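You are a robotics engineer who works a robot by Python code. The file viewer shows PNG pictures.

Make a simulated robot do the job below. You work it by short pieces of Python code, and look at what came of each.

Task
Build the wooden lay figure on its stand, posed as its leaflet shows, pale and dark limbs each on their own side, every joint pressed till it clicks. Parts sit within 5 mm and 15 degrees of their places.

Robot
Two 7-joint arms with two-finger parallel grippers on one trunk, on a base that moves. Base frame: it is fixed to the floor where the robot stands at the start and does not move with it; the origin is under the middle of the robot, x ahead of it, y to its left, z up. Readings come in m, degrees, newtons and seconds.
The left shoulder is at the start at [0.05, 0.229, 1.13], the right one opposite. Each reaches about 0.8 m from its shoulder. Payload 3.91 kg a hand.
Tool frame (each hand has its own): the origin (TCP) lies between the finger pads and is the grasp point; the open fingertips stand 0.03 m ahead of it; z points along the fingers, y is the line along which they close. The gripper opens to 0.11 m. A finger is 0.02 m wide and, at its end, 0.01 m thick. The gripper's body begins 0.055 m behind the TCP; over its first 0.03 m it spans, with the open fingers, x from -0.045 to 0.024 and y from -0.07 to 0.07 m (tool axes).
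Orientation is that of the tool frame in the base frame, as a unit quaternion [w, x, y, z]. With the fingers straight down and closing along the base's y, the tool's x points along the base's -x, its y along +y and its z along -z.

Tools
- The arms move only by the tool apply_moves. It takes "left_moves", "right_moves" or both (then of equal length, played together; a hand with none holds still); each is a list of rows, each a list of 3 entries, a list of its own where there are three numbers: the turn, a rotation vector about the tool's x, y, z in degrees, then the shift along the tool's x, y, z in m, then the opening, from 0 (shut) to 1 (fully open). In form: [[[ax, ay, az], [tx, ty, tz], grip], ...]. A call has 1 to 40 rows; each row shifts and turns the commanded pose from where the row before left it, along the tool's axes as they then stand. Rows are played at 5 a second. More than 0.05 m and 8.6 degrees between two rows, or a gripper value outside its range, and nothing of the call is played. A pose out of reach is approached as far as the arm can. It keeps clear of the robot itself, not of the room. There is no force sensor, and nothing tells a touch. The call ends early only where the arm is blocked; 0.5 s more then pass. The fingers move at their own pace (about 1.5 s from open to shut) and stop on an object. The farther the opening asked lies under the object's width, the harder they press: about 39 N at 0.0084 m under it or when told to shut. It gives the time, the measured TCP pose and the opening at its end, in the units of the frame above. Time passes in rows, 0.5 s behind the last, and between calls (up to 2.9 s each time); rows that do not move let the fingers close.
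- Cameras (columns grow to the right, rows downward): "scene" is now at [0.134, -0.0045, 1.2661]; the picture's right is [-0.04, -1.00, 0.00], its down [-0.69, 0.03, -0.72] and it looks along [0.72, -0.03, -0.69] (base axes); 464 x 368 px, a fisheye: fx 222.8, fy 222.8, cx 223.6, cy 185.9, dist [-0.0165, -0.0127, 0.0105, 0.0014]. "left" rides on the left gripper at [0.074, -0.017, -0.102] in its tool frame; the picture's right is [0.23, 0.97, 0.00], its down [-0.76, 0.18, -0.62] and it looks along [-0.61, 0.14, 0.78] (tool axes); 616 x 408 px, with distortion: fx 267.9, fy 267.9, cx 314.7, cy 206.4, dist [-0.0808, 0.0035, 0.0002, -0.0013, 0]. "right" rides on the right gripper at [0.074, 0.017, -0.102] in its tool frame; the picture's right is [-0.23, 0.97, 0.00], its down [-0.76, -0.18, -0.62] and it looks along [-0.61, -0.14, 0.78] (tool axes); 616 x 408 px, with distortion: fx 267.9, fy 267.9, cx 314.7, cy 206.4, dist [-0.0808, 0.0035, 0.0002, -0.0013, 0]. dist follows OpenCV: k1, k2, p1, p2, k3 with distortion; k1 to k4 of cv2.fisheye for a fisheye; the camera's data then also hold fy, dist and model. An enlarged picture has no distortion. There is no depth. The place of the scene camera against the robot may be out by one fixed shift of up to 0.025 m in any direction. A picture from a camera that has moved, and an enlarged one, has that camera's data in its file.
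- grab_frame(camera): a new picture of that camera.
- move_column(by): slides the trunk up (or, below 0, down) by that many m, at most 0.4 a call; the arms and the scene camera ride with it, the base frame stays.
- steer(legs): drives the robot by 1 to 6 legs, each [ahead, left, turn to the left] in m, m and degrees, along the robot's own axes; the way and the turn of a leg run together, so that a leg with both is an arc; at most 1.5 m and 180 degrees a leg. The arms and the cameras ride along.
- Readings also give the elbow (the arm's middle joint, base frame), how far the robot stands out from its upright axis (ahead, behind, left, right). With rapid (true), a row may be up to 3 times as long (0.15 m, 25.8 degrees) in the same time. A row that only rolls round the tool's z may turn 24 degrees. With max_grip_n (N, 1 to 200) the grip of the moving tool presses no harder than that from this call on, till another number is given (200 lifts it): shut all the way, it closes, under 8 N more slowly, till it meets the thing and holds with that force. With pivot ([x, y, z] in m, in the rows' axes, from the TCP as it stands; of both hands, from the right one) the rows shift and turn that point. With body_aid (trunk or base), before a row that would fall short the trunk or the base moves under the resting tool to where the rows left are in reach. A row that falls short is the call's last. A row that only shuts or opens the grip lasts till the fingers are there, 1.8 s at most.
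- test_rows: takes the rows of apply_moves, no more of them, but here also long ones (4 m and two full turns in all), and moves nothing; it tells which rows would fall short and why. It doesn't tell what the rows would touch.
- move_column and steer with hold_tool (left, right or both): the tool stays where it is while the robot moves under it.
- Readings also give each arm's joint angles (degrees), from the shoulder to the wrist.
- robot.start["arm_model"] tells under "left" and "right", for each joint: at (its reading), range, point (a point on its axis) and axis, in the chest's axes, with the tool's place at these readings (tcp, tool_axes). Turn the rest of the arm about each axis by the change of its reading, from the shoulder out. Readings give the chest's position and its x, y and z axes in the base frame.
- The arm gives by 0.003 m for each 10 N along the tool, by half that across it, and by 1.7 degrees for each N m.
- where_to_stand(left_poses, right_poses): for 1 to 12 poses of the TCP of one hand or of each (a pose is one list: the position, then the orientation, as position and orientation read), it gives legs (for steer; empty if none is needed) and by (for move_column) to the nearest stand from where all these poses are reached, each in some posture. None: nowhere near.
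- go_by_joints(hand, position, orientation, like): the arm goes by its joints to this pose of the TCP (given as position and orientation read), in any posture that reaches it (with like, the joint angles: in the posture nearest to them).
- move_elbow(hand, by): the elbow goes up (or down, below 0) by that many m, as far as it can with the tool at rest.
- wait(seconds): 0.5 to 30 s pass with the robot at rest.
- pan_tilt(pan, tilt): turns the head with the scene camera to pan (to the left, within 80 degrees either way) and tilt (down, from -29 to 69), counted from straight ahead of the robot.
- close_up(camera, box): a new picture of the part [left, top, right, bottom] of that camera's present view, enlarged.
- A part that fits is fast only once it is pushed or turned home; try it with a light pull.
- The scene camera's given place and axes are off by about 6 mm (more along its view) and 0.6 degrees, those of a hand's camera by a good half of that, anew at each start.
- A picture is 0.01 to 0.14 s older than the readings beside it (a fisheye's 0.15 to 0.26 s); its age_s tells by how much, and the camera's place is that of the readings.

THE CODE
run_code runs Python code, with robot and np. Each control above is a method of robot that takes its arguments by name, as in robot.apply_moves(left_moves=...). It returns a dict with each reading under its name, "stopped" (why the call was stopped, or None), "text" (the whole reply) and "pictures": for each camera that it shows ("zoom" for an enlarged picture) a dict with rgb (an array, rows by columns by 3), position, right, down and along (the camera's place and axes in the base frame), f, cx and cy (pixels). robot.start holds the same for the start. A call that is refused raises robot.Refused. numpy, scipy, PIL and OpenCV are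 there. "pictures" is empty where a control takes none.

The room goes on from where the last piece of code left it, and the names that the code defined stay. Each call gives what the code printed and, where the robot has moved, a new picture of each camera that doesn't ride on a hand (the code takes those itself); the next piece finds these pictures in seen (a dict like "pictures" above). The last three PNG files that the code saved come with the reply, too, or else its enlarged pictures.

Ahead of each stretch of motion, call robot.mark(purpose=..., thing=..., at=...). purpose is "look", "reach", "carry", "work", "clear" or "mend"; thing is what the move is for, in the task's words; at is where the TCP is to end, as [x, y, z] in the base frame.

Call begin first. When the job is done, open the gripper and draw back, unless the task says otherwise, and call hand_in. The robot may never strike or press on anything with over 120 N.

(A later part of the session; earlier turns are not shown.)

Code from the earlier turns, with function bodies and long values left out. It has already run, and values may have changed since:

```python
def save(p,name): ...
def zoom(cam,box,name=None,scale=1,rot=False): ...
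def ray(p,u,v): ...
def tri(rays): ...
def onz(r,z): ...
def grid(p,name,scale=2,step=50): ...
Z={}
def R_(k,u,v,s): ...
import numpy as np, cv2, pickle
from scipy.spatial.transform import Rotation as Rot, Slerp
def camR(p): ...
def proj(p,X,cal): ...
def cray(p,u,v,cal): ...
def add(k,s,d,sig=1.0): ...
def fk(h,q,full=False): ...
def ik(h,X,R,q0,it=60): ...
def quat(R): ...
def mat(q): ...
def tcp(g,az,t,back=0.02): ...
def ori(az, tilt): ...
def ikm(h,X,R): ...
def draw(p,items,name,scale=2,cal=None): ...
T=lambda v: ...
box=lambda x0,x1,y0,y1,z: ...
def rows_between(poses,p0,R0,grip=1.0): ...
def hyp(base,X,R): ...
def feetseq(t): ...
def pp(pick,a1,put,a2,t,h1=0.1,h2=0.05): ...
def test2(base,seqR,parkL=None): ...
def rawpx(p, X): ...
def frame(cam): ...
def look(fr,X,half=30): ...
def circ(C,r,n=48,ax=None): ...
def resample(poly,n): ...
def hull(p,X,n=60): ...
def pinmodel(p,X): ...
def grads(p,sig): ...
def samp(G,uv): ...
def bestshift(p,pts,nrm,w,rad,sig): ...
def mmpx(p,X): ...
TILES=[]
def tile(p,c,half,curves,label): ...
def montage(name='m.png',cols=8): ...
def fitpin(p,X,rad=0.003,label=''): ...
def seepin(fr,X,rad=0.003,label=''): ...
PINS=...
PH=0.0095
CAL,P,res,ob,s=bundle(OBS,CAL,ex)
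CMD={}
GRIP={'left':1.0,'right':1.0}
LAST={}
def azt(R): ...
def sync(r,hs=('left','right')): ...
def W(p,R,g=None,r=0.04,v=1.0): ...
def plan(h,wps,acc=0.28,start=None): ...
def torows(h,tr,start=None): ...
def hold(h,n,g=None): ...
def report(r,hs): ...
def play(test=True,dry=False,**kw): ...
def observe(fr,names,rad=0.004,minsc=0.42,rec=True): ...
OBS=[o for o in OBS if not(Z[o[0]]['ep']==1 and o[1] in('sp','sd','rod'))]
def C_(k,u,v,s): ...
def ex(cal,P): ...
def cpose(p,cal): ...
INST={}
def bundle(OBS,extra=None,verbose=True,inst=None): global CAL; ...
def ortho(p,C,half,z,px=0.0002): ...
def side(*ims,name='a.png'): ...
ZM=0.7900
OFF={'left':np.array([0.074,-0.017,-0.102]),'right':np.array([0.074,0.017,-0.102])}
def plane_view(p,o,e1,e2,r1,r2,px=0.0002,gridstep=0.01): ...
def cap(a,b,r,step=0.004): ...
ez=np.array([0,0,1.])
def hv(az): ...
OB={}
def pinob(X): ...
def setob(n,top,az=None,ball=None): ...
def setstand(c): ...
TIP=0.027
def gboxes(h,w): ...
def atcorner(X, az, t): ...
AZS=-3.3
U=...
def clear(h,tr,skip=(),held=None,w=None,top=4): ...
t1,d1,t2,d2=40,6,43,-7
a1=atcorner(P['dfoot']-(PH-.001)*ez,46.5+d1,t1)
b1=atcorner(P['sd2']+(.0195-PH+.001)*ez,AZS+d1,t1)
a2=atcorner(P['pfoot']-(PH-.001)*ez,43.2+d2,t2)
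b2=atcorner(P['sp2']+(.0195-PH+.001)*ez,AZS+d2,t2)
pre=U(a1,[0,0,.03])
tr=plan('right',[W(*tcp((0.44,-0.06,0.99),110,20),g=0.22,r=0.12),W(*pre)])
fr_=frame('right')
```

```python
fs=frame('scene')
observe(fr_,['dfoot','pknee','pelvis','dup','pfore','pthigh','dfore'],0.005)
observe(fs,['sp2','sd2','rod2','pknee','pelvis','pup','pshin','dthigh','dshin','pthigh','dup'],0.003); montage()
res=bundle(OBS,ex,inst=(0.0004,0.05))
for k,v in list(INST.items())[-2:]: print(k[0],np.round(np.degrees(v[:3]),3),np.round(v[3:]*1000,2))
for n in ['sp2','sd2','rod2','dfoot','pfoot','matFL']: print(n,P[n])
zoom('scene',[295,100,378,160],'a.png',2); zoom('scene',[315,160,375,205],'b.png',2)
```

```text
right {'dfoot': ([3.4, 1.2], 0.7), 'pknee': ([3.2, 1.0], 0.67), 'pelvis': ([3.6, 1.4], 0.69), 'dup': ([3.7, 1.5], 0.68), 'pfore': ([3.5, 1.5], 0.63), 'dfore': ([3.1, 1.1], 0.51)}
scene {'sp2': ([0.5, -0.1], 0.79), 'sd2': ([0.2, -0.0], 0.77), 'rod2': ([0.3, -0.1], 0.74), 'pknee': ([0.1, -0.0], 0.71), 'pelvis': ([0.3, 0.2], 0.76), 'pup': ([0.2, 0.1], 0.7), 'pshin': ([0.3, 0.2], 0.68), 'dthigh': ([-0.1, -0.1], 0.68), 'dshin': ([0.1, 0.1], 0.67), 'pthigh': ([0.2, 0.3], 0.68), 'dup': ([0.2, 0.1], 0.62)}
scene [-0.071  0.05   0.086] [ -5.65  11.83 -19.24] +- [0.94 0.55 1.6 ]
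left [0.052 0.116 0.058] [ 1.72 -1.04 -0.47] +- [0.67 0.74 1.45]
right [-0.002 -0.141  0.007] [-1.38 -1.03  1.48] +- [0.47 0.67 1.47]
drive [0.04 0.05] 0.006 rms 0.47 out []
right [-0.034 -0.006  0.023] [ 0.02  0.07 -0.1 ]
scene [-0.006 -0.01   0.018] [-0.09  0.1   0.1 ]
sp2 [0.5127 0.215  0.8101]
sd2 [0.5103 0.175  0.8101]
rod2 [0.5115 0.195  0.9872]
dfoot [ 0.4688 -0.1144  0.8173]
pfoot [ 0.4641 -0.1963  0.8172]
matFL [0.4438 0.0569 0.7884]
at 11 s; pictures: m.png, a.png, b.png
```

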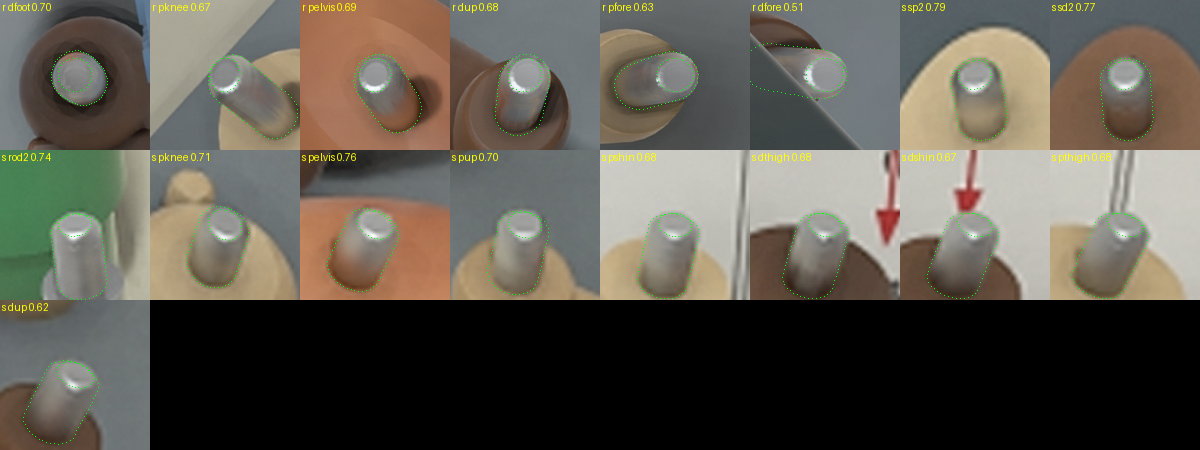

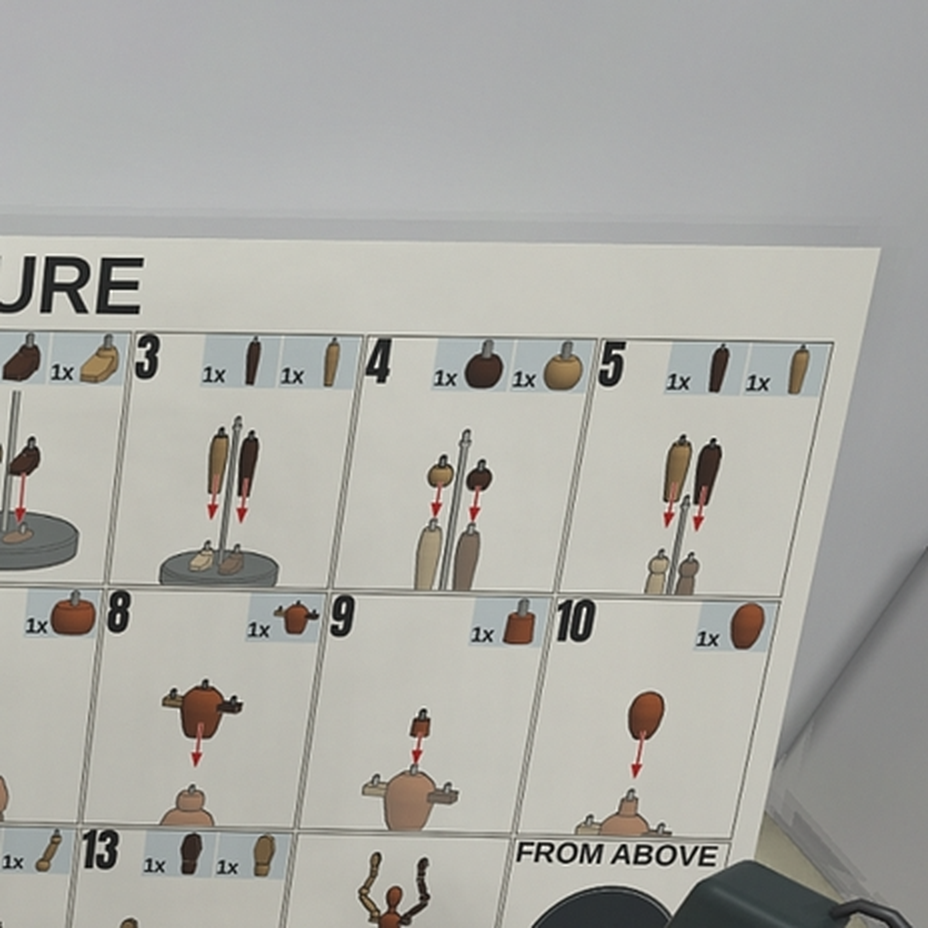

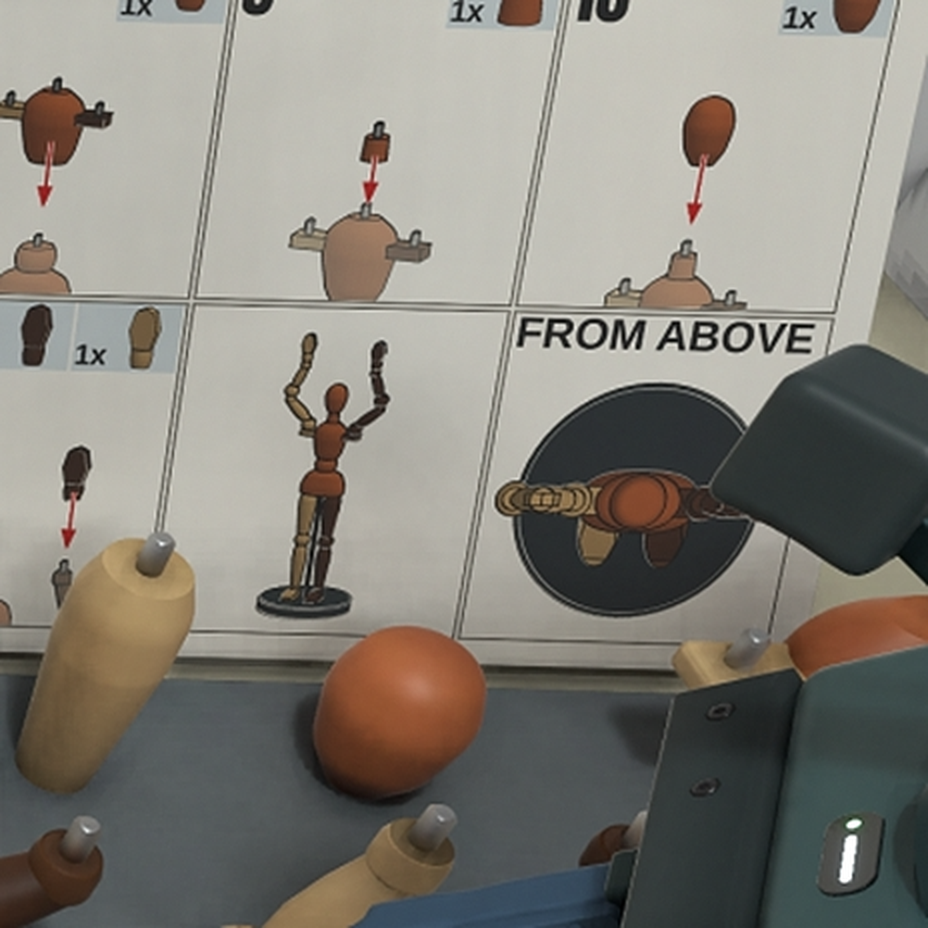

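```python
def toolpose(fr):
    # tool pose behind a hand camera's picture (its given place and axes)
    return np.array(fr['position'])-camR(fr)@MOUNT[fr['cam']].T@OFF[fr['cam']], camR(fr)@MOUNT[fr['cam']].T
MOUNT={}
for h,s in (('left',1),('right',-1)):
    ks=[k for k in Z if Z[k]['cam']==h and Z[k]['ep']==0][0]
    MOUNT[h]=ori(180,0).T@camR(Z[ks]); print(MOUNT[h])
pR,RR=toolpose(fr_); print(pR,LAST['right_position'],np.degrees(Rot.from_matrix(RR@CMD['right'][1].T).as_rotvec()))
def fingers(p,R,w):
    L=[]
    for s in (1,-1): L.append((p+np.array([[-.01,s*w/2,-.002],[-.01,s*w/2,TIP],[.01,s*w/2,TIP],[.01,s*w/2,-.002]])@R.T,'lime'))
    return L
w=LAST['right_grip_width']; tipc=pR+RR@[0,0,.015]
a=look(fr_,tipc,85); b=look(fs,tipc,22)
it=fingers(pR,RR,w)+[(P['dfoot'],'red')]
side(draw(a,it,None,1.3),draw(b,it,None,1.15))
```

```text
[[ 0.2273 -0.7613 -0.6072]
 [ 0.9738  0.1774  0.1422]
 [-0.0005 -0.6236  0.7817]]
[[-0.2253 -0.7614 -0.6079]
 [ 0.9743 -0.177  -0.1394]
 [-0.0015 -0.6237  0.7817]]
[ 0.4612 -0.12    0.8688] [0.4611, -0.1197, 0.8687] [ 0.3555  0.094  -0.2256]
at 11 s; pictures: a.png
```

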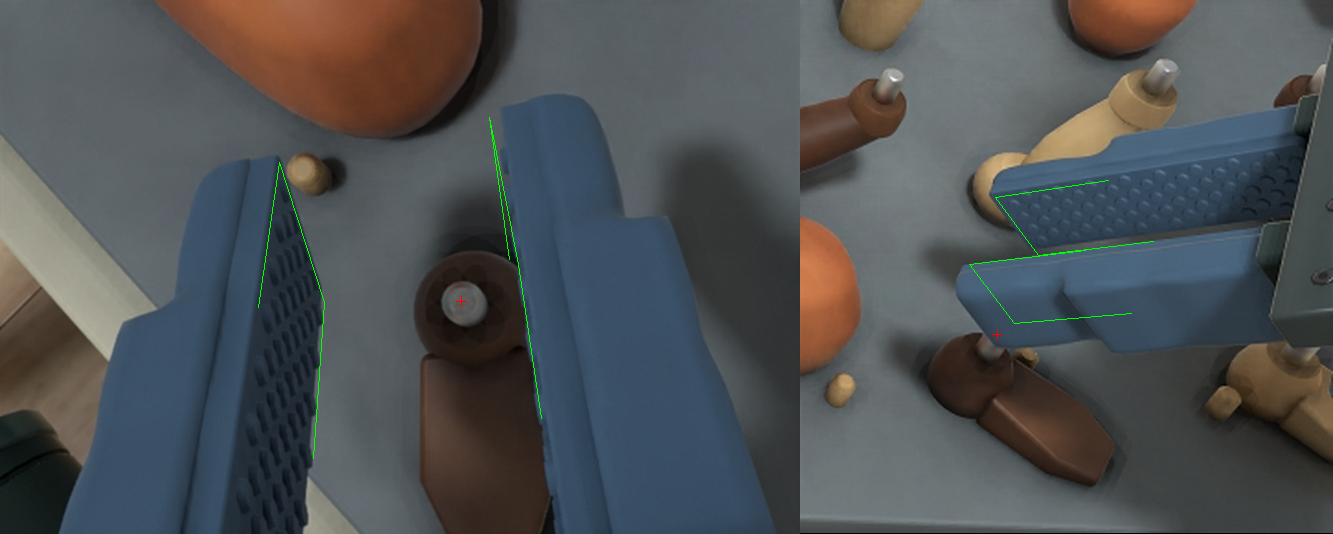

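```python
def C2(p,u,v,s): return cray(p,(u+.5)/s-.5,(v+.5)/s-.5,CAL)
for (u,v),(u2,v2) in (((501,107),(991-800,196)),((279,156),(969-800,265))):
    X,e=tri([C2(a,u,v,1.3),C2(b,u2,v2,1.15)]); print(RR.T@(X-pR)*1000,np.array(e)*1000)
ZM=0.7884
c=look(fr_,P['dfoot']+[-.012,-.012,-.02],60)
side(plane_view(c,np.array([*P['dfoot'][:2],ZM+.008]),-hv(46.5+90),-hv(46.5),(-.03,.03),(-.02,.05),0.00015),b['rgb'])
```

```text
[ 9.8829 13.5949 28.8579] [0.2162 0.2162]
[ 10.2473 -12.2717  27.3869] [0.3275 0.3275]
at 11 s; pictures: a.png
```

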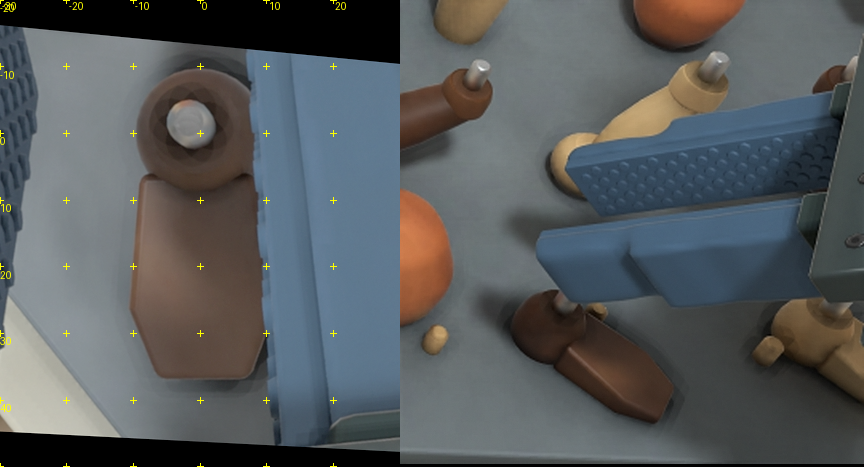

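```python
TIP=0.028
YO={'right':0.0006,'left':0.0005}
def resync(fr):
    h=fr['cam']; p,R=toolpose(fr); p2=np.array(LAST[h+'_position']); R2=mat(LAST[h+'_orientation'])
    print(' resync',h,np.round((p-CMD[h][0])*1000,1),np.round((p2-CMD[h][0])*1000,1),np.round(np.degrees(Rot.from_matrix(R@CMD[h][1].T).as_rotvec()),2))
    CMD[h]=(p,R)
def atc(h,X,az,t):
    R=ori(az,t); return np.array(X,float)-R@np.array([-.01,YO[h],TIP]),R
resync(fr_)
HD={'dfoot':47.3}
a1=atc('right',P['dfoot']-(PH-.0012)*ez,HD['dfoot']+d1,t1)
tr=plan('right',[W(*a1,v=0.3)]); clear('right',tr,skip=['dfoot'])
tr+=[tr[-1]]+[(tr[-1][0],tr[-1][1],0.0)]
r=play(right=tr,test=False)
fr_=frame('right'); pR,RR=toolpose(fr_); print((pR-CMD['right'][0])*1000)
fs=frame('scene')
a=look(fr_,P['dfoot'],60); b=look(fs,P['dfoot'],20)
it=fingers(pR,RR,r['right_grip_width'])+[(P['dfoot'],'red')]
side(draw(a,it,None,1.1),draw(b,it,None,1))
```

```text
resync right [-1.   0.3  1.1] [-1.1  0.6  1. ] [ 0.36  0.09 -0.23]
  clear: pelvis-finger 14.7 @3; mat-finger 20.6 @3; dup-finger 29.8 @1; pfoot-body 33.4 @3
right t=12.6 pos [ 0.4625 -0.1225  0.8361] lag mm [ 0.4 -0.2 -0.7] rot [-0.01 -0.04 -0.07] w 0.0044 q [ 57  86 -88 124 -95  27 -22] chest z 1.1339
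[-0.7675 -0.6015  0.7655]
at 13 s; pictures: scene, a.png
```

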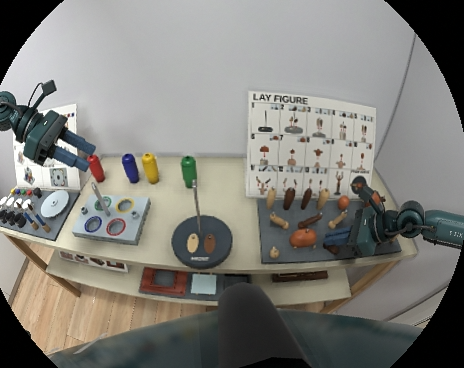

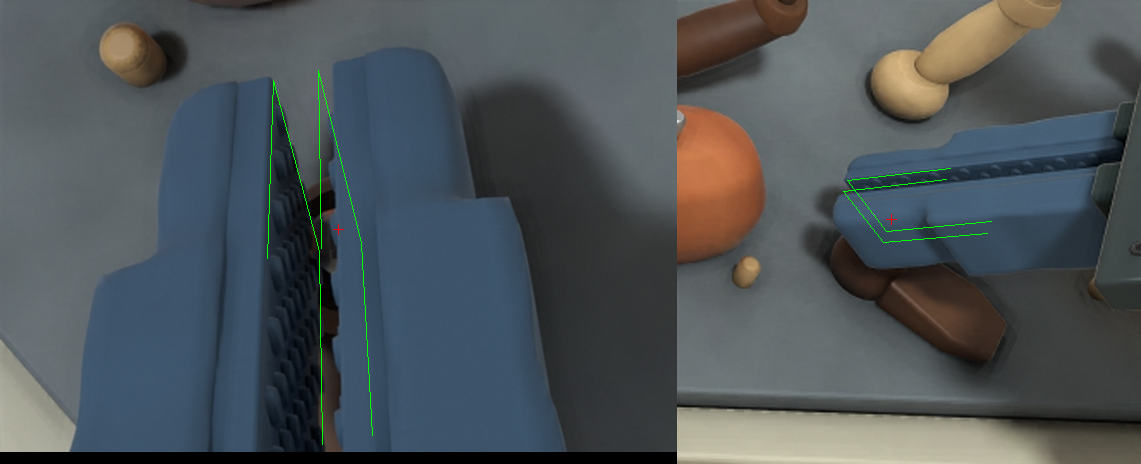

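```python
INH={}
def grab(h,n,X,yc=True):
    p,R=CMD[h]; v=R.T@(np.array(X)-p); print(' in hand',np.round(v*1000,1))
    if yc: v[1]=YO[h]
    INH[h]=dict(n=n,v=v,R=R.copy(),held=np.c_[(OB[n][:,:3]-p)@R,OB[n][:,3]]); del OB[n]
def place_pose(h,X,az,t):
    R=ori(az,t); return np.array(X,float)-R@INH[h]['v'],R
grab('right','dfoot',P['dfoot'])
HT={'foot':P['dfoot'][2]-ZM-PH}; print(HT)
b1=place_pose('right',P['sd2']+HT['foot']*ez,AZS+d1,t1)
via=atc('right',(0.495,0.0,0.885),28,34)
tr=plan('right',[W(*U(CMD['right'],[0,0,.055]),r=0.035),W(*via,r=0.1),W(*U(b1,-.032*hv(AZS)+.022*ez))])
clear('right',tr,held=INH['right']['held'],w=.005,top=6)
robot.mark(purpose='carry',thing='dark foot',at=b1[0].tolist())
r=play(right=tr)
fr_=frame('right'); fs=frame('scene'); fl=frame('left'); print((toolpose(fr_)[0]-CMD['right'][0])*1000)
side(fr_['rgb'],fl['rgb'])
o=observe(fr_,['sd2','sp2'],0.004); observe(fs,['sd2','sp2','rod2'],0.003); observe(fl,['sp2'],0.003); montage()
```

```text
in hand [-4.7  0.6 21.6]
{'foot': np.float64(0.019363832188730785)}
  clear: rod-finger 15.3 @11; pelvis-finger 17.1 @0; pelvis-held 18.2 @0; rod-held 23.0 @11; mat-finger 26.6 @0; pknee-held 33.5 @6
right t=15.5 pos [0.4687 0.1758 0.8688] lag mm [ 0.7 -1.1 -2.2] rot [-0.59 -0.04  0.26] w 0.0047 q [  71   10  -98  119 -150  100  104] chest z 1.1293
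[-0.0557 -0.0181 -1.8539]
right {'sd2': ([-0.1, 1.0], 0.81), 'sp2': ([-0.2, 1.0], 0.81)}
scene {'rod2': ([0.3, 0.6], 0.74)}
left {'sp2': ([0.6, 0.3], 0.79)}
at 15 s; pictures: scene, a.png, m.png
```

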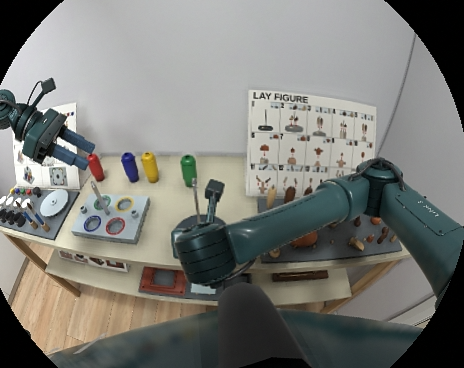

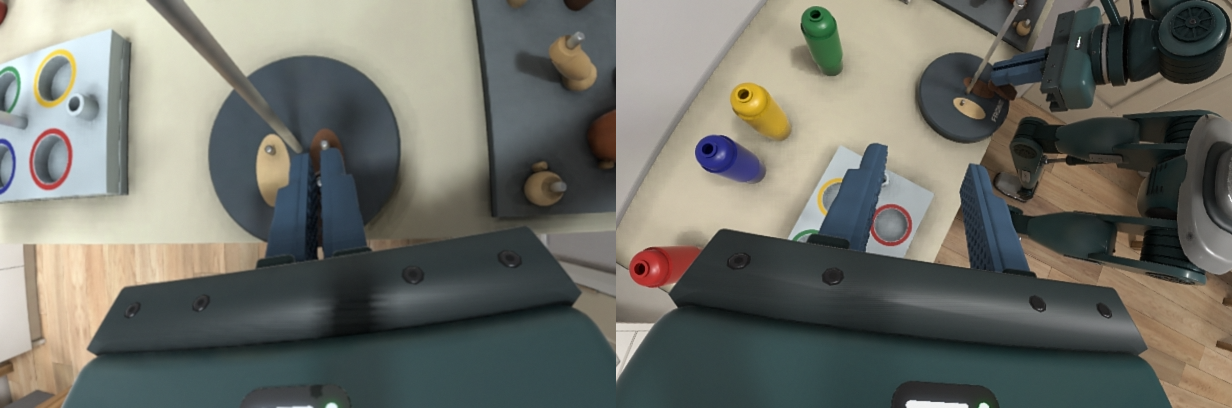

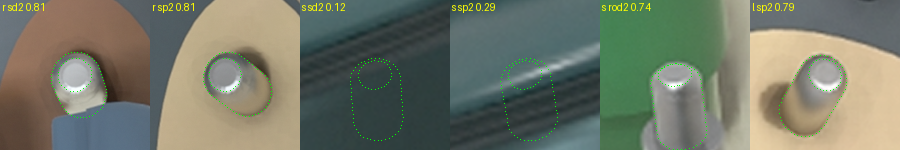

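```python
def hereby(fr,ob,z):  # where the pin lies, as this one picture shows it
    return onz(cray(ob[0],*ob[1],CAL),z)
tgt=hereby(fr_,o['sd2'],P['sd2'][2]); tp=hereby(fr_,o['sp2'],P['sp2'][2]); print(tgt,tp,np.degrees(np.arctan2(*(tp-tgt)[1::-1]))-90)
observe(fr_,['pknee','pup'],0.004); TILES.clear()
resync(fr_); pR,RR=CMD['right']
H=pR+RR@INH['right']['v']; Rrel=RR@INH['right']['R'].T; print('held top',H,'up',Rrel@ez)
def footlines(top,az,up=ez):
    s=top-(PH+HT['foot'])*up; f=hv(az); l=hv(az+90)
    out=np.array([s-.0065*f+.0085*l,s-.026*f+.0105*l,s-.0365*f+.007*l,s-.0365*f-.007*l,s-.026*f-.0105*l,s-.0065*f-.0085*l])
    return [(out,'lime'),(circ(s+.007*up,.0095),'lime'),(circ(top-PH*up,.006),'lime'),(top,'red')]
a=look(fl,H-.015*ez,40); b=look(fr_,H+.01*hv(AZS),60)
side(draw(a,footlines(H,AZS)+fingers(pR,RR,.006),None,1.1),draw(b,footlines(H,AZS),None,1.1))
```

```text
[0.5093 0.1751 0.8101] [0.5117 0.2153 0.8101] -3.3560173769712947
right {'pknee': ([0.7, 0.9], 0.76), 'pup': ([0.3, 1.1], 0.64)}
 resync right [-0.1 -0.  -1.9] [ 0.7 -1.1 -2.2] [-0.4  -0.    0.43]
held top [0.4783 0.1767 0.8496] up [-0.      0.0069  1.    ]
at 15 s; pictures: a.png
```

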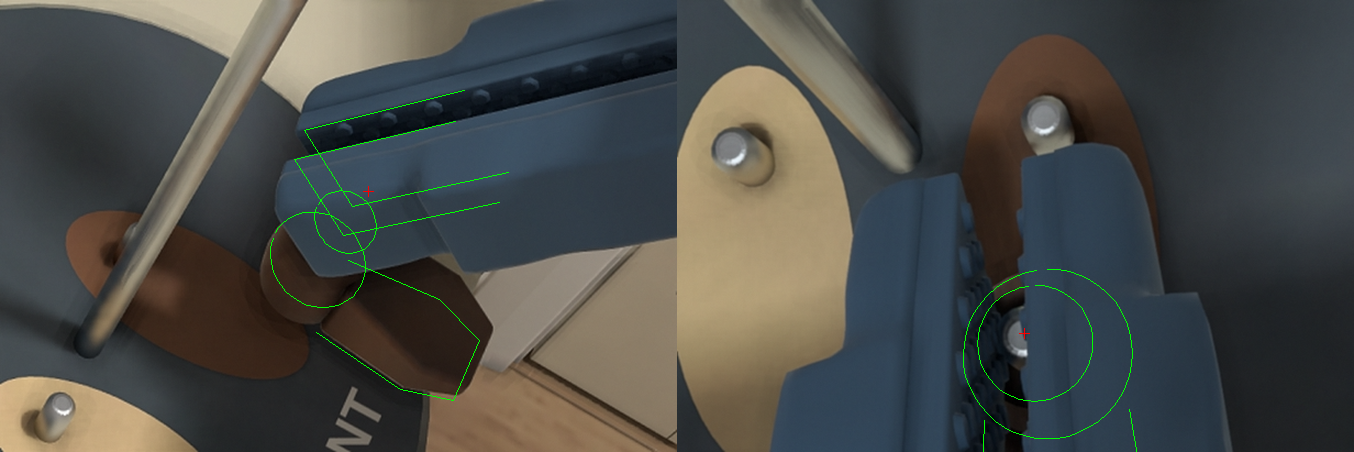

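```python
b1=place_pose('right',tgt+HT['foot']*ez,AZS+d1,t1)
tr=plan('right',[W(*U(b1,.016*ez),r=0.004,v=0.3),W(*U(b1,.0005*ez),v=0.1)])
clear('right',tr,w=.005); print(len(tr))
r=play(right=tr,test=False)
fr_=frame('right'); fl=frame('left'); pR,RR=toolpose(fr_); print((pR-CMD['right'][0])*1000)
H=tgt+HT['foot']*ez
a=look(fl,H-.015*ez,30); b=look(fr_,H,60)
side(draw(a,footlines(H,AZS),None,1.1),draw(b,footlines(H,AZS),None,1.1))
```

```text
clear: rod-finger 3.0 @1; rod-finger2 3.7 @5; rod-cam 19.9 @5; rod-body 26.5 @6
7
right t=17.1 pos [0.4983 0.1753 0.8498] lag mm [-0.7  0.   0.3] rot [-0.28 -0.39 -0.24] w 0.0047 q [  76   10 -105  113 -148   91  106] chest z 1.1326
[ 0.1502 -0.7295  1.5707]
at 17 s; pictures: scene, a.png
```

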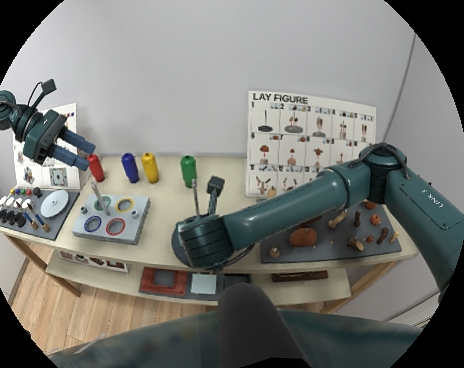

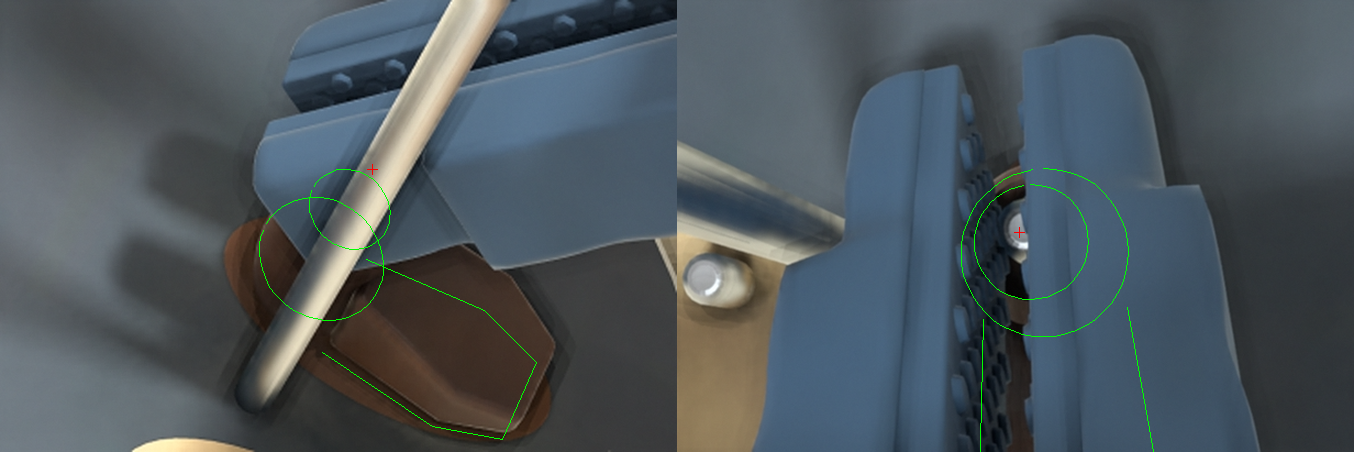

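```python
def pressvec(R,F):
    z=R[:,2]; C=0.00015*np.eye(3)+0.00015*np.outer(z,z); return C@(-F*ez)
base=CMD['right']; robot.mark(purpose='work',thing='dark foot (press till it clicks)',at=base[0].tolist())
tr=plan('right',[W(base[0]+pressvec(base[1],22),base[1],v=0.05)]); print(len(tr))
r=play(right=tr+[tr[-1]],test=False)
fr_=frame('right'); fl=frame('left'); pR,RR=toolpose(fr_); print('vs base',(pR-base[0])*1000,(np.array(r['right_position'])-base[0])*1000)
a=look(fl,H-.015*ez,30); b=look(fr_,H,60)
side(draw(a,footlines(H,AZS),None,1.1),draw(b,footlines(H,AZS),None,1.1))
```

```text
3
right t=18.0 pos [0.4991 0.1738 0.8472] lag mm [-1.5 -1.5  2.9] rot [-0.06 -0.39 -0.16] w 0.0047 q [  76   11 -105  113 -149   90  107] chest z 1.1321
vs base [-0.2386 -0.613  -1.0145] [ 0.1099 -1.4547 -2.3339]
at 18 s; pictures: scene, a.png
```

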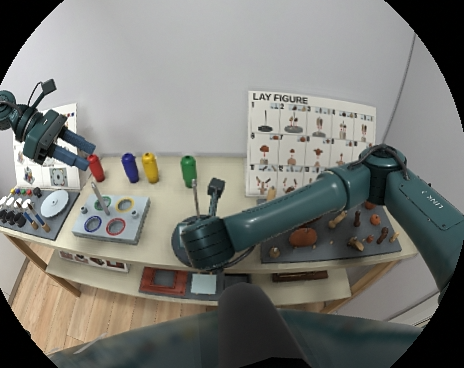

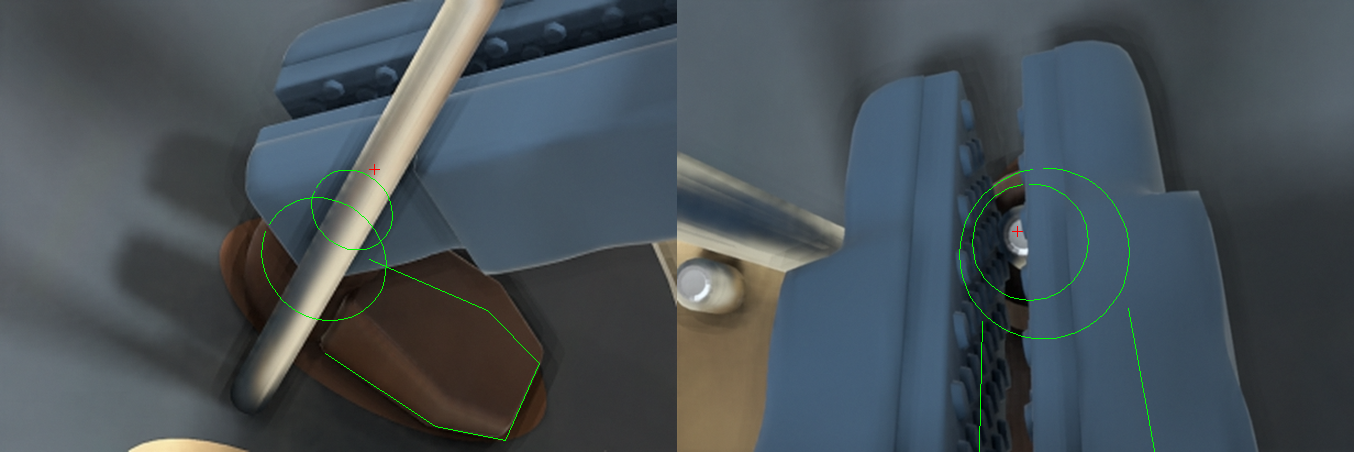

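```python
a_press=a
robot.mark(purpose='work',thing='dark foot (light pull to check)',at=base[0].tolist())
tr=plan('right',[W(base[0]-.0003*ez,base[1],v=0.05)])
r=play(right=tr+[tr[-1]],test=False)
fr_=frame('right'); fl=frame('left'); pR,RR=toolpose(fr_); print('vs base',(pR-base[0])*1000,(np.array(r['right_position'])-base[0])*1000)
a=look(fl,H-.015*ez,30)
side(draw(a_press,footlines(H,AZS),None,1.1),draw(a,footlines(H,AZS),None,1.1))
```

```text
right t=18.9 pos [0.4992 0.1738 0.8472] lag mm [ 0.2 -1.5 -2. ] rot [-0.17 -0.24 -0.2 ] w 0.0047 q [  76   11 -105  113 -149   91  107] chest z 1.1332
vs base [ 0.3655 -1.2606 -1.1258] [ 0.2099 -1.4547 -2.3339]
at 19 s; pictures: scene, a.png
```

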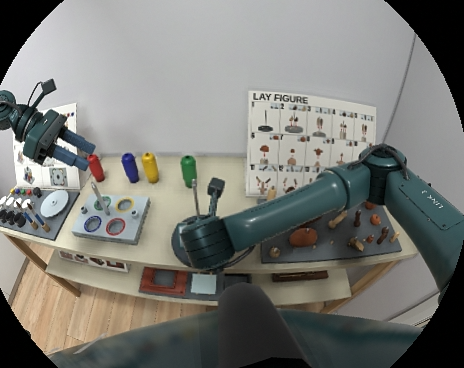

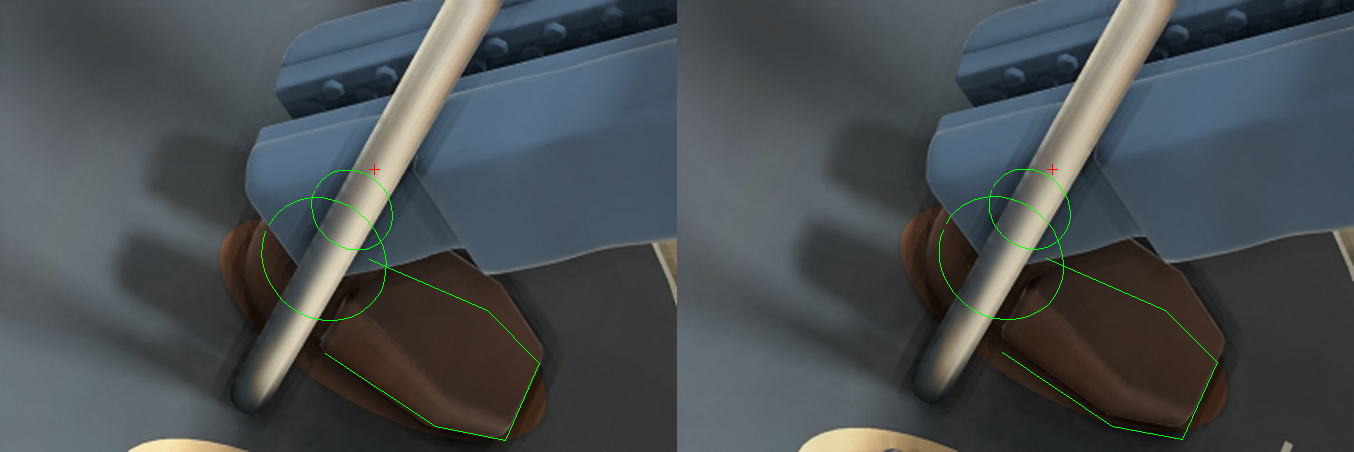

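```python
neutral=base[0]+[0.0002,-0.0008,-0.0018]; R=base[1]
robot.mark(purpose='clear',thing='dark foot',at=(neutral-.035*R[:,2]).tolist())
tr=[(neutral,R,0.0),(neutral,R,0.078)]; GRIP['right']=0.078
tr+=plan('right',[W(neutral-.035*R[:,2],R,v=0.5)],start=(neutral,R))
r=play(right=tr,test=False)
fr_=frame('right'); fl=frame('left')
P['Dfoot']=H.copy(); o=observe(fr_,['Dfoot','sp2'],0.003); observe(fl,['sp2'],0.003); montage()
setob('dfoot',H,AZS)
b=look(fr_,H-.015*hv(AZS),70); a=look(fl,H-.015*ez,35); side(b['rgb'],a['rgb'])
```

```text
right t=20.6 pos [0.4758 0.172  0.8736] lag mm [-0.9 -1.4 -0.9] rot [-0.17 -0.24 -0.2 ] w 0.0092 q [  77   10 -103  118 -146   96  108] chest z 1.1333
right {'Dfoot': ([0.8, -0.3], 0.82), 'sp2': ([0.5, 0.3], 0.8)}
left {'sp2': ([0.3, -1.3], 0.83)}
at 21 s; pictures: scene, m.png, a.png
```

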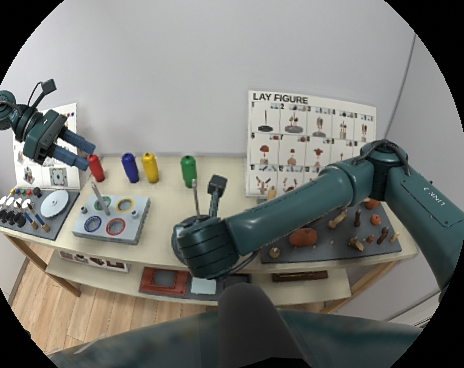

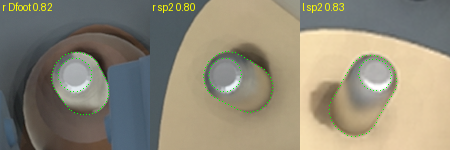

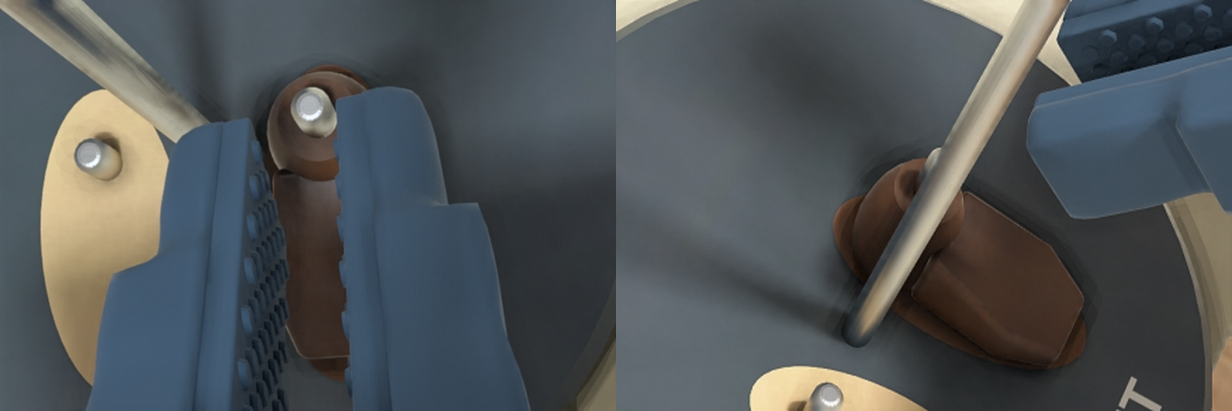

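```python
res=bundle(OBS,ex,inst=(0.0005,0.1))
for n in ['sp2','sd2','Dfoot','pfoot','matFL']: print(n,P[n])
HD['pfoot']=44.0
a2=atc('right',P['pfoot']-(PH-.0012)*ez,HD['pfoot']+d2,t2)
via=atc('right',(0.495,0.0,0.885),28,34)
tr=plan('right',[W(*atc('right',(0.478,0.15,0.865),6,40),r=0.02),W(*via,r=0.1,g=0.2),W(*U(a2,[0.005,0.02,.07]),r=0.04),W(*U(a2,[0,0,.028]))])
clear('right',tr,top=6)
robot.mark(purpose='reach',thing='pale foot',at=a2[0].tolist())
r=play(right=tr)
fr_=frame('right'); fs=frame('scene')
o=observe(fr_,['pfoot','pfore','dfore','pelvis','waist','dup'],0.003); observe(fs,['sp2','Dfoot','rod2','pknee'],0.003); montage()
c=look(fr_,P['pfoot']+[-.012,-.012,-.02],60)
X=hereby(fr_,o['pfoot'],P['pfoot'][2]); print(X)
side(plane_view(c,np.array([*X[:2],ZM+.008]),-hv(44+90),-hv(44),(-.03,.03),(-.02,.05),0.00015),fr_['rgb'])
```

```text
scene [-0.083  0.022  0.08 ] [ -5.47  11.62 -19.55] +- [0.97 0.58 1.67]
left [0.032 0.117 0.072] [ 1.68 -1.05 -0.11] +- [0.71 0.79 1.53]
right [ 0.052 -0.112 -0.016] [-1.54 -1.13  2.02] +- [0.46 0.66 1.5 ]
drive [ 0.09 -0.14] 0.032 rms 0.46 out []
sp2 [0.5125 0.2149 0.8098]
sd2 [0.5102 0.1749 0.8098]
Dfoot [0.5097 0.1746 0.8295]
pfoot [ 0.4641 -0.1962  0.8169]
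matFL [0.4436 0.0568 0.7882]
  clear: rod-finger 12.5 @0; pfoot-finger 19.8 @12; dfore-finger 25.5 @12; rod-finger2 28.2 @0; dfoot-finger 30.7 @0; dhand-body 35.8 @12
right t=23.6 pos [ 0.4528 -0.2037  0.8621] lag mm [-1.5 -0.9 -1.8] rot [ 0.2  -0.02 -0.62] w 0.0222 q [  88  101 -116  125  -91   25  -22] chest z 1.1299
right {'pfoot': ([-0.6, -0.4], 0.73), 'pfore': ([-0.3, 0.0], 0.68), 'dfore': ([-0.5, -0.1], 0.69), 'pelvis': ([-0.1, -0.6], 0.67), 'waist': ([-0.3, -0.1], 0.65), 'dup': ([0.5, -0.5], 0.68)}
scene {'sp2': ([0.3, -0.1], 0.82), 'Dfoot': ([-0.0, 0.4], 0.81), 'rod2': ([0.3, -0.0], 0.74), 'pknee': ([0.0, 0.0], 0.72)}
[ 0.4642 -0.1955  0.8169]
at 24 s; pictures: scene, m.png, a.png
```

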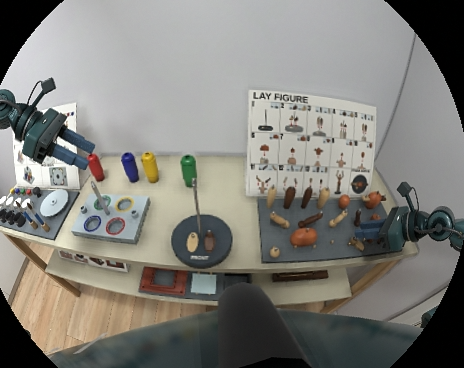

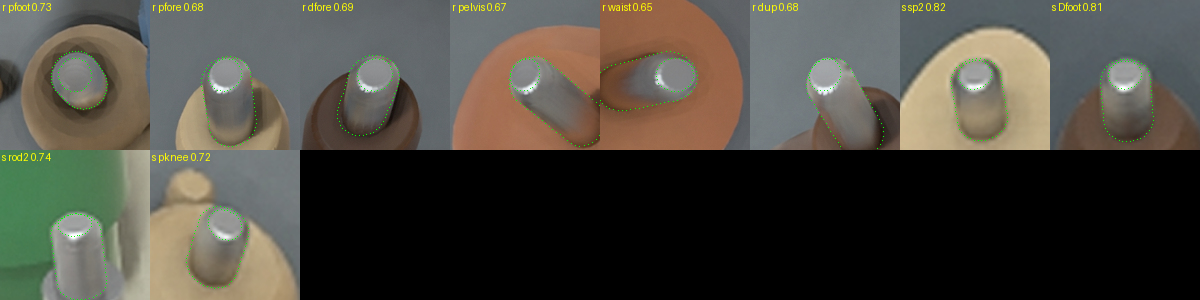

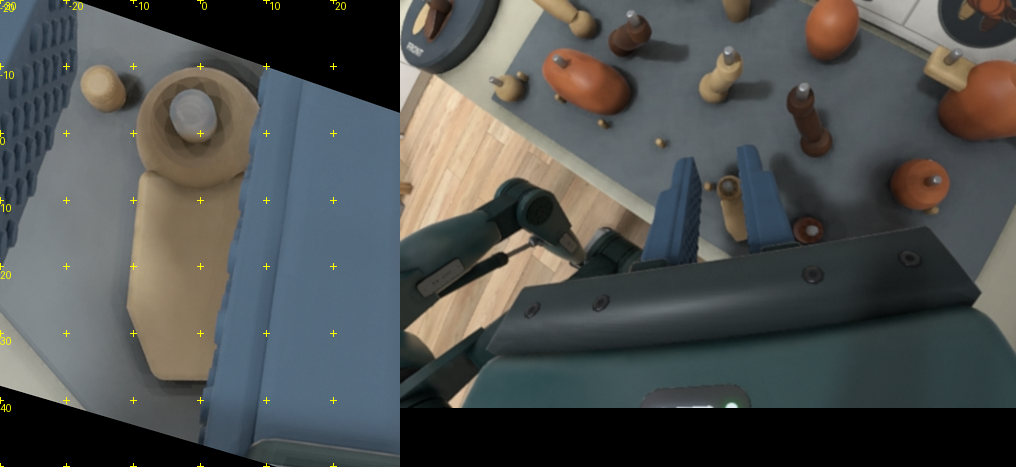

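```python
ZM=0.7882; HD['pfoot']=44.2
resync(fr_)
a2=atc('right',X-(PH-.0012)*ez,HD['pfoot']+d2,t2)
tr=plan('right',[W(*a2,v=0.3)]); clear('right',tr,skip=['pfoot'])
r=play(right=tr+[tr[-1],(tr[-1][0],tr[-1][1],0.0)],test=False)
assert 0.003<r['right_grip_width']<0.0065
grab('right','pfoot',X)
b2=place_pose('right',P['sp2']+HT['foot']*ez,AZS+d2,t2)
via=atc('right',(0.495,-0.01,0.885),22,34)
tr=plan('right',[W(*U(CMD['right'],[0,0,.06]),r=0.035),W(*via,r=0.1),W(*U(b2,[-.042,-.05,.04]),r=0.03),W(*U(b2,-.032*hv(AZS+d2)+.022*ez))])
clear('right',tr,held=INH['right']['held'],w=.005,top=6)
robot.mark(purpose='carry',thing='pale foot',at=b2[0].tolist())
r=play(right=tr)
fr_=frame('right'); fl=frame('left')
o=observe(fr_,['sp2','Dfoot'],0.003); observe(fl,['sp2'],0.003); montage()
tgt=hereby(fr_,o['sp2'],P['sp2'][2]); resync(fr_); pR,RR=CMD['right']; H=pR+RR@INH['right']['v']; print(tgt,H)
a=look(fl,H-.015*ez,40); b=look(fr_,H+.01*hv(AZS),60)
side(draw(a,footlines(H,AZS),None,1.1),draw(b,footlines(H,AZS),None,1.1))
```

```text
resync right [-1.6  0.1 -1.7] [-1.5 -0.9 -1.8] [ 0.32  0.13 -0.68]
  clear: dhand-body 11.5 @2; mat-finger 20.4 @2; dfore-finger 26.2 @0; neck-finger2 28.1 @2
right t=25.3 pos [ 0.4545 -0.2031  0.8356] lag mm [ 0.1 -1.  -0.3] rot [-0.31 -0.48  0.24] w 0.004 q [  86   98 -119  122  -92   20  -22] chest z 1.1299
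 in hand [-4.3  0.6 21.9]
  clear: dhand-body 15.8 @0; rod-finger 16.0 @12; rod-held 20.7 @12; pelvis-held 23.6 @5; dfoot-held 24.5 @12; neck-held 25.4 @0
right t=28.8 pos [0.467  0.2231 0.8702] lag mm [-2.5 -0.3 -0. ] rot [-0.28  0.04  0.69] w 0.0045 q [  87   -8 -111  106 -133   98  128] chest z 1.1311
right {'sp2': ([1.4, -0.8], 0.73), 'Dfoot': ([0.9, -0.2], 0.76)}
left {'sp2': ([0.2, -1.3], 0.56)}
 resync right [-2.8 -1.2 -0.6] [-2.5 -0.3 -0. ] [-0.16 -0.06  0.58]
[0.5128 0.2134 0.8098] [0.4783 0.2195 0.8506]
at 29 s; pictures: scene, m.png, a.png
```

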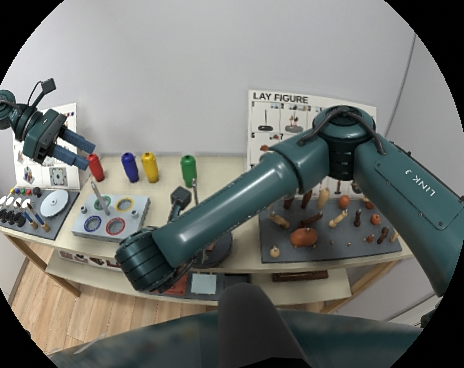

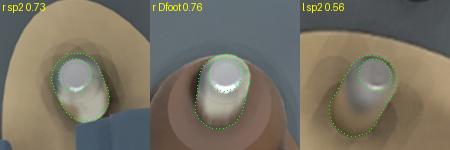

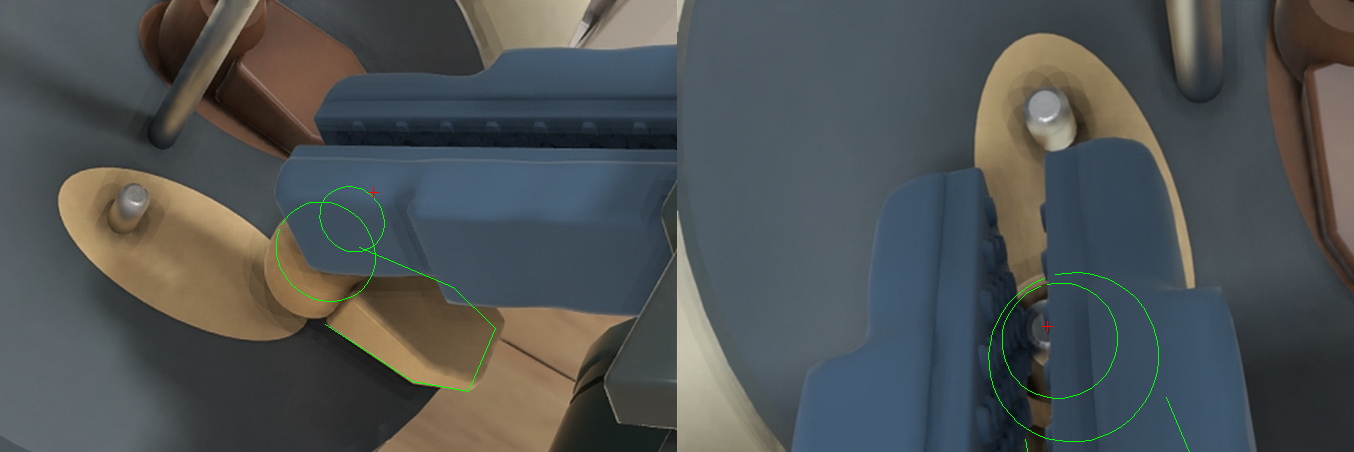

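```python
def meas(h):
    fr=frame(h); return (toolpose(fr)[0]+np.array(LAST[h+'_position']))/2,fr
def lower(h,b,over=.016,r=0.004,w=None):
    tr=plan(h,[W(*U(b,over*ez),r=r,v=0.3),W(*U(b,.0005*ez),v=0.1)]); clear(h,tr,w=w or LAST[h+'_grip_width'],top=3)
    play(**{h:tr},test=False); m,fr=meas(h); d=(m-b[0])*1000; print(' lowered, off seat mm',np.round(d,1)); return d
def press(h,b,name,F=22,pull=0.002):
    robot.mark(purpose='work',thing=name+' (press till it clicks)',at=b[0].tolist())
    tr=plan(h,[W(b[0]+pressvec(b[1],F),b[1],v=0.05)]); play(**{h:tr+[tr[-1]]},test=False)
    m,fr=meas(h); print(' pressed, off seat mm',np.round((m-b[0])*1000,1),'force ~%.0f N'%((m-CMD[h][0])[2]/-pressvec(b[1],1)[2])); return m,fr
def pull(h,m,name,d=0.0022):
    robot.mark(purpose='work',thing=name+' (light pull to check)',at=m.tolist())
    R=CMD[h][1]; v=pressvec(R,1); tr=plan(h,[W(m+v/v[2]*d,R,v=0.05)]); play(**{h:tr+[tr[-1]]},test=False)
    m2,fr=meas(h); print(' pulled, moved mm',np.round((m2-m)*1000,1)); return m2,fr
b2=place_pose('right',tgt+HT['foot']*ez,AZS+d2,t2)
d=lower('right',b2)
assert d[2]<3.5
m,_=press('right',b2,'pale foot'); H=tgt+HT['foot']*ez
fl=frame('left'); a0=look(fl,H-.015*ez,35)
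m2,_=pull('right',m,'pale foot'); fl=frame('left'); a1_=look(fl,H-.015*ez,35)
side(draw(a0,footlines(H,AZS),None,1.1),draw(a1_,footlines(H,AZS),None,1.1))
```

```text
clear: rod-finger 2.6 @2; rod-finger2 3.9 @5; rod-cam 7.9 @5
right t=30.4 pos [0.5011 0.2172 0.8483] lag mm [-0.2  1.1 -0.4] rot [-0.23 -0.01 -0.4 ] w 0.0045 q [  85   -6 -113  100 -136   93  125] chest z 1.1311
 lowered, off seat mm [-0.3  0.6  0.8]
right t=31.2 pos [0.5014 0.2173 0.8478] lag mm [-1.5  1.5  4.7] rot [-0.24 -0.11 -0.4 ] w 0.0045 q [  85   -6 -113  100 -136   93  125] chest z 1.1309
 pressed, off seat mm [0.  1.1 0.3] force ~23 N
right t=32.3 pos [0.5015 0.2174 0.8478] lag mm [ 0.9  0.1 -2.9] rot [-0.39  0.12 -0.59] w 0.0045 q [  85   -6 -113  100 -136   93  125] chest z 1.1312
 pulled, moved mm [0.  0.1 0.3]
at 32 s; pictures: scene, a.png
```

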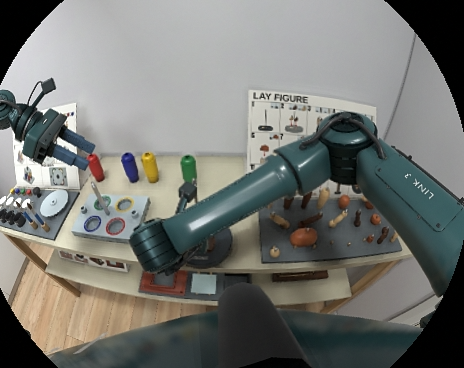

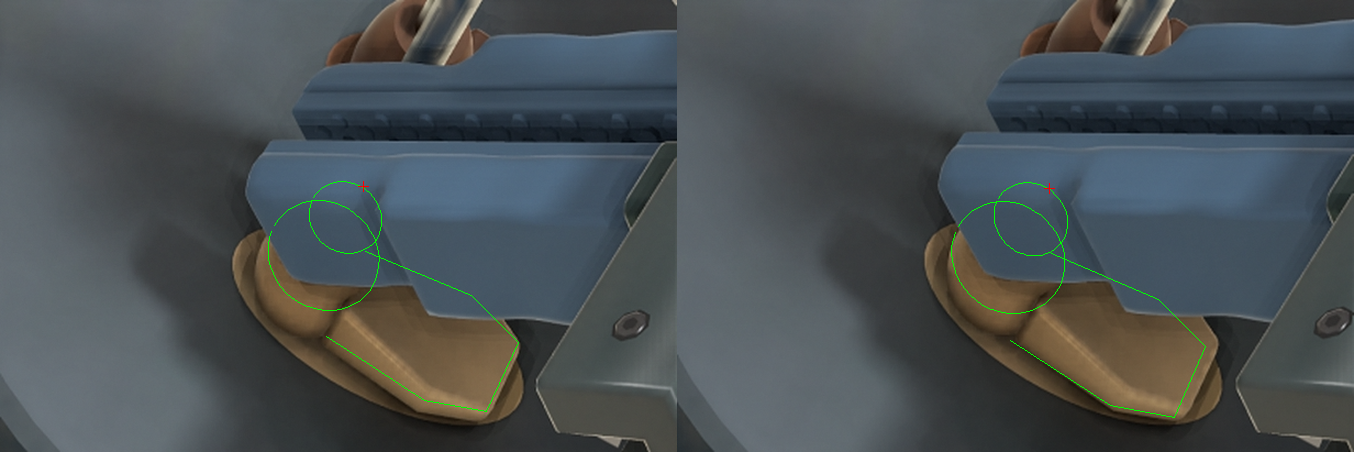

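```python
def release(h,m,name,open_,back=0.035,R=None,dirn=None,bias=(0,0,0)):
    R=CMD[h][1]; m=np.array(m)+bias; e=m+(back*np.array(dirn) if dirn is not None else -back*R[:,2])
    robot.mark(purpose='clear',thing=name,at=e.tolist())
    tr=[(m,R,GRIP[h]),(m,R,open_)]; GRIP[h]=open_
    tr+=plan(h,[W(e,R,v=0.5)],start=(m,R)); return play(**{h:tr},test=False)
release('right',m,'pale foot',0.078)
fr_=frame('right'); fl=frame('left'); fs=frame('scene')
P['Pfoot']=H.copy(); setob('pfoot',H,AZS)
observe(fr_,['Pfoot','Dfoot'],0.003); observe(fl,['Pfoot'],0.003); montage()
def faceview(p,top,below,half=0.02,px=0.0002):
    o,R=cpose(p,CAL); d=top-o; d[2]=0; d/=np.linalg.norm(d); return plane_view(p,top,np.cross(d,ez),-ez,(-half,half),(-0.005,below),px)
side(*[faceview(look(fl,P[n]-.04*ez,45),P[n],.1) for n in ['pknee']],*[faceview(Z['s_m'],P[n],.1) for n in ['pshin','dshin','dthigh','pthigh']])
```

```text
right t=33.8 pos [0.4758 0.2228 0.8745] lag mm [-2.   1.4  0.4] rot [ 0.17 -0.04 -0.49] w 0.0092 q [  88   -8 -110  104 -132   98  128] chest z 1.129
right {'Pfoot': ([0.6, 0.2], 0.65), 'Dfoot': ([1.1, -0.5], 0.77)}
left {'Pfoot': ([0.4, 1.9], 0.63)}
at 34 s; pictures: scene, m.png, a.png
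```

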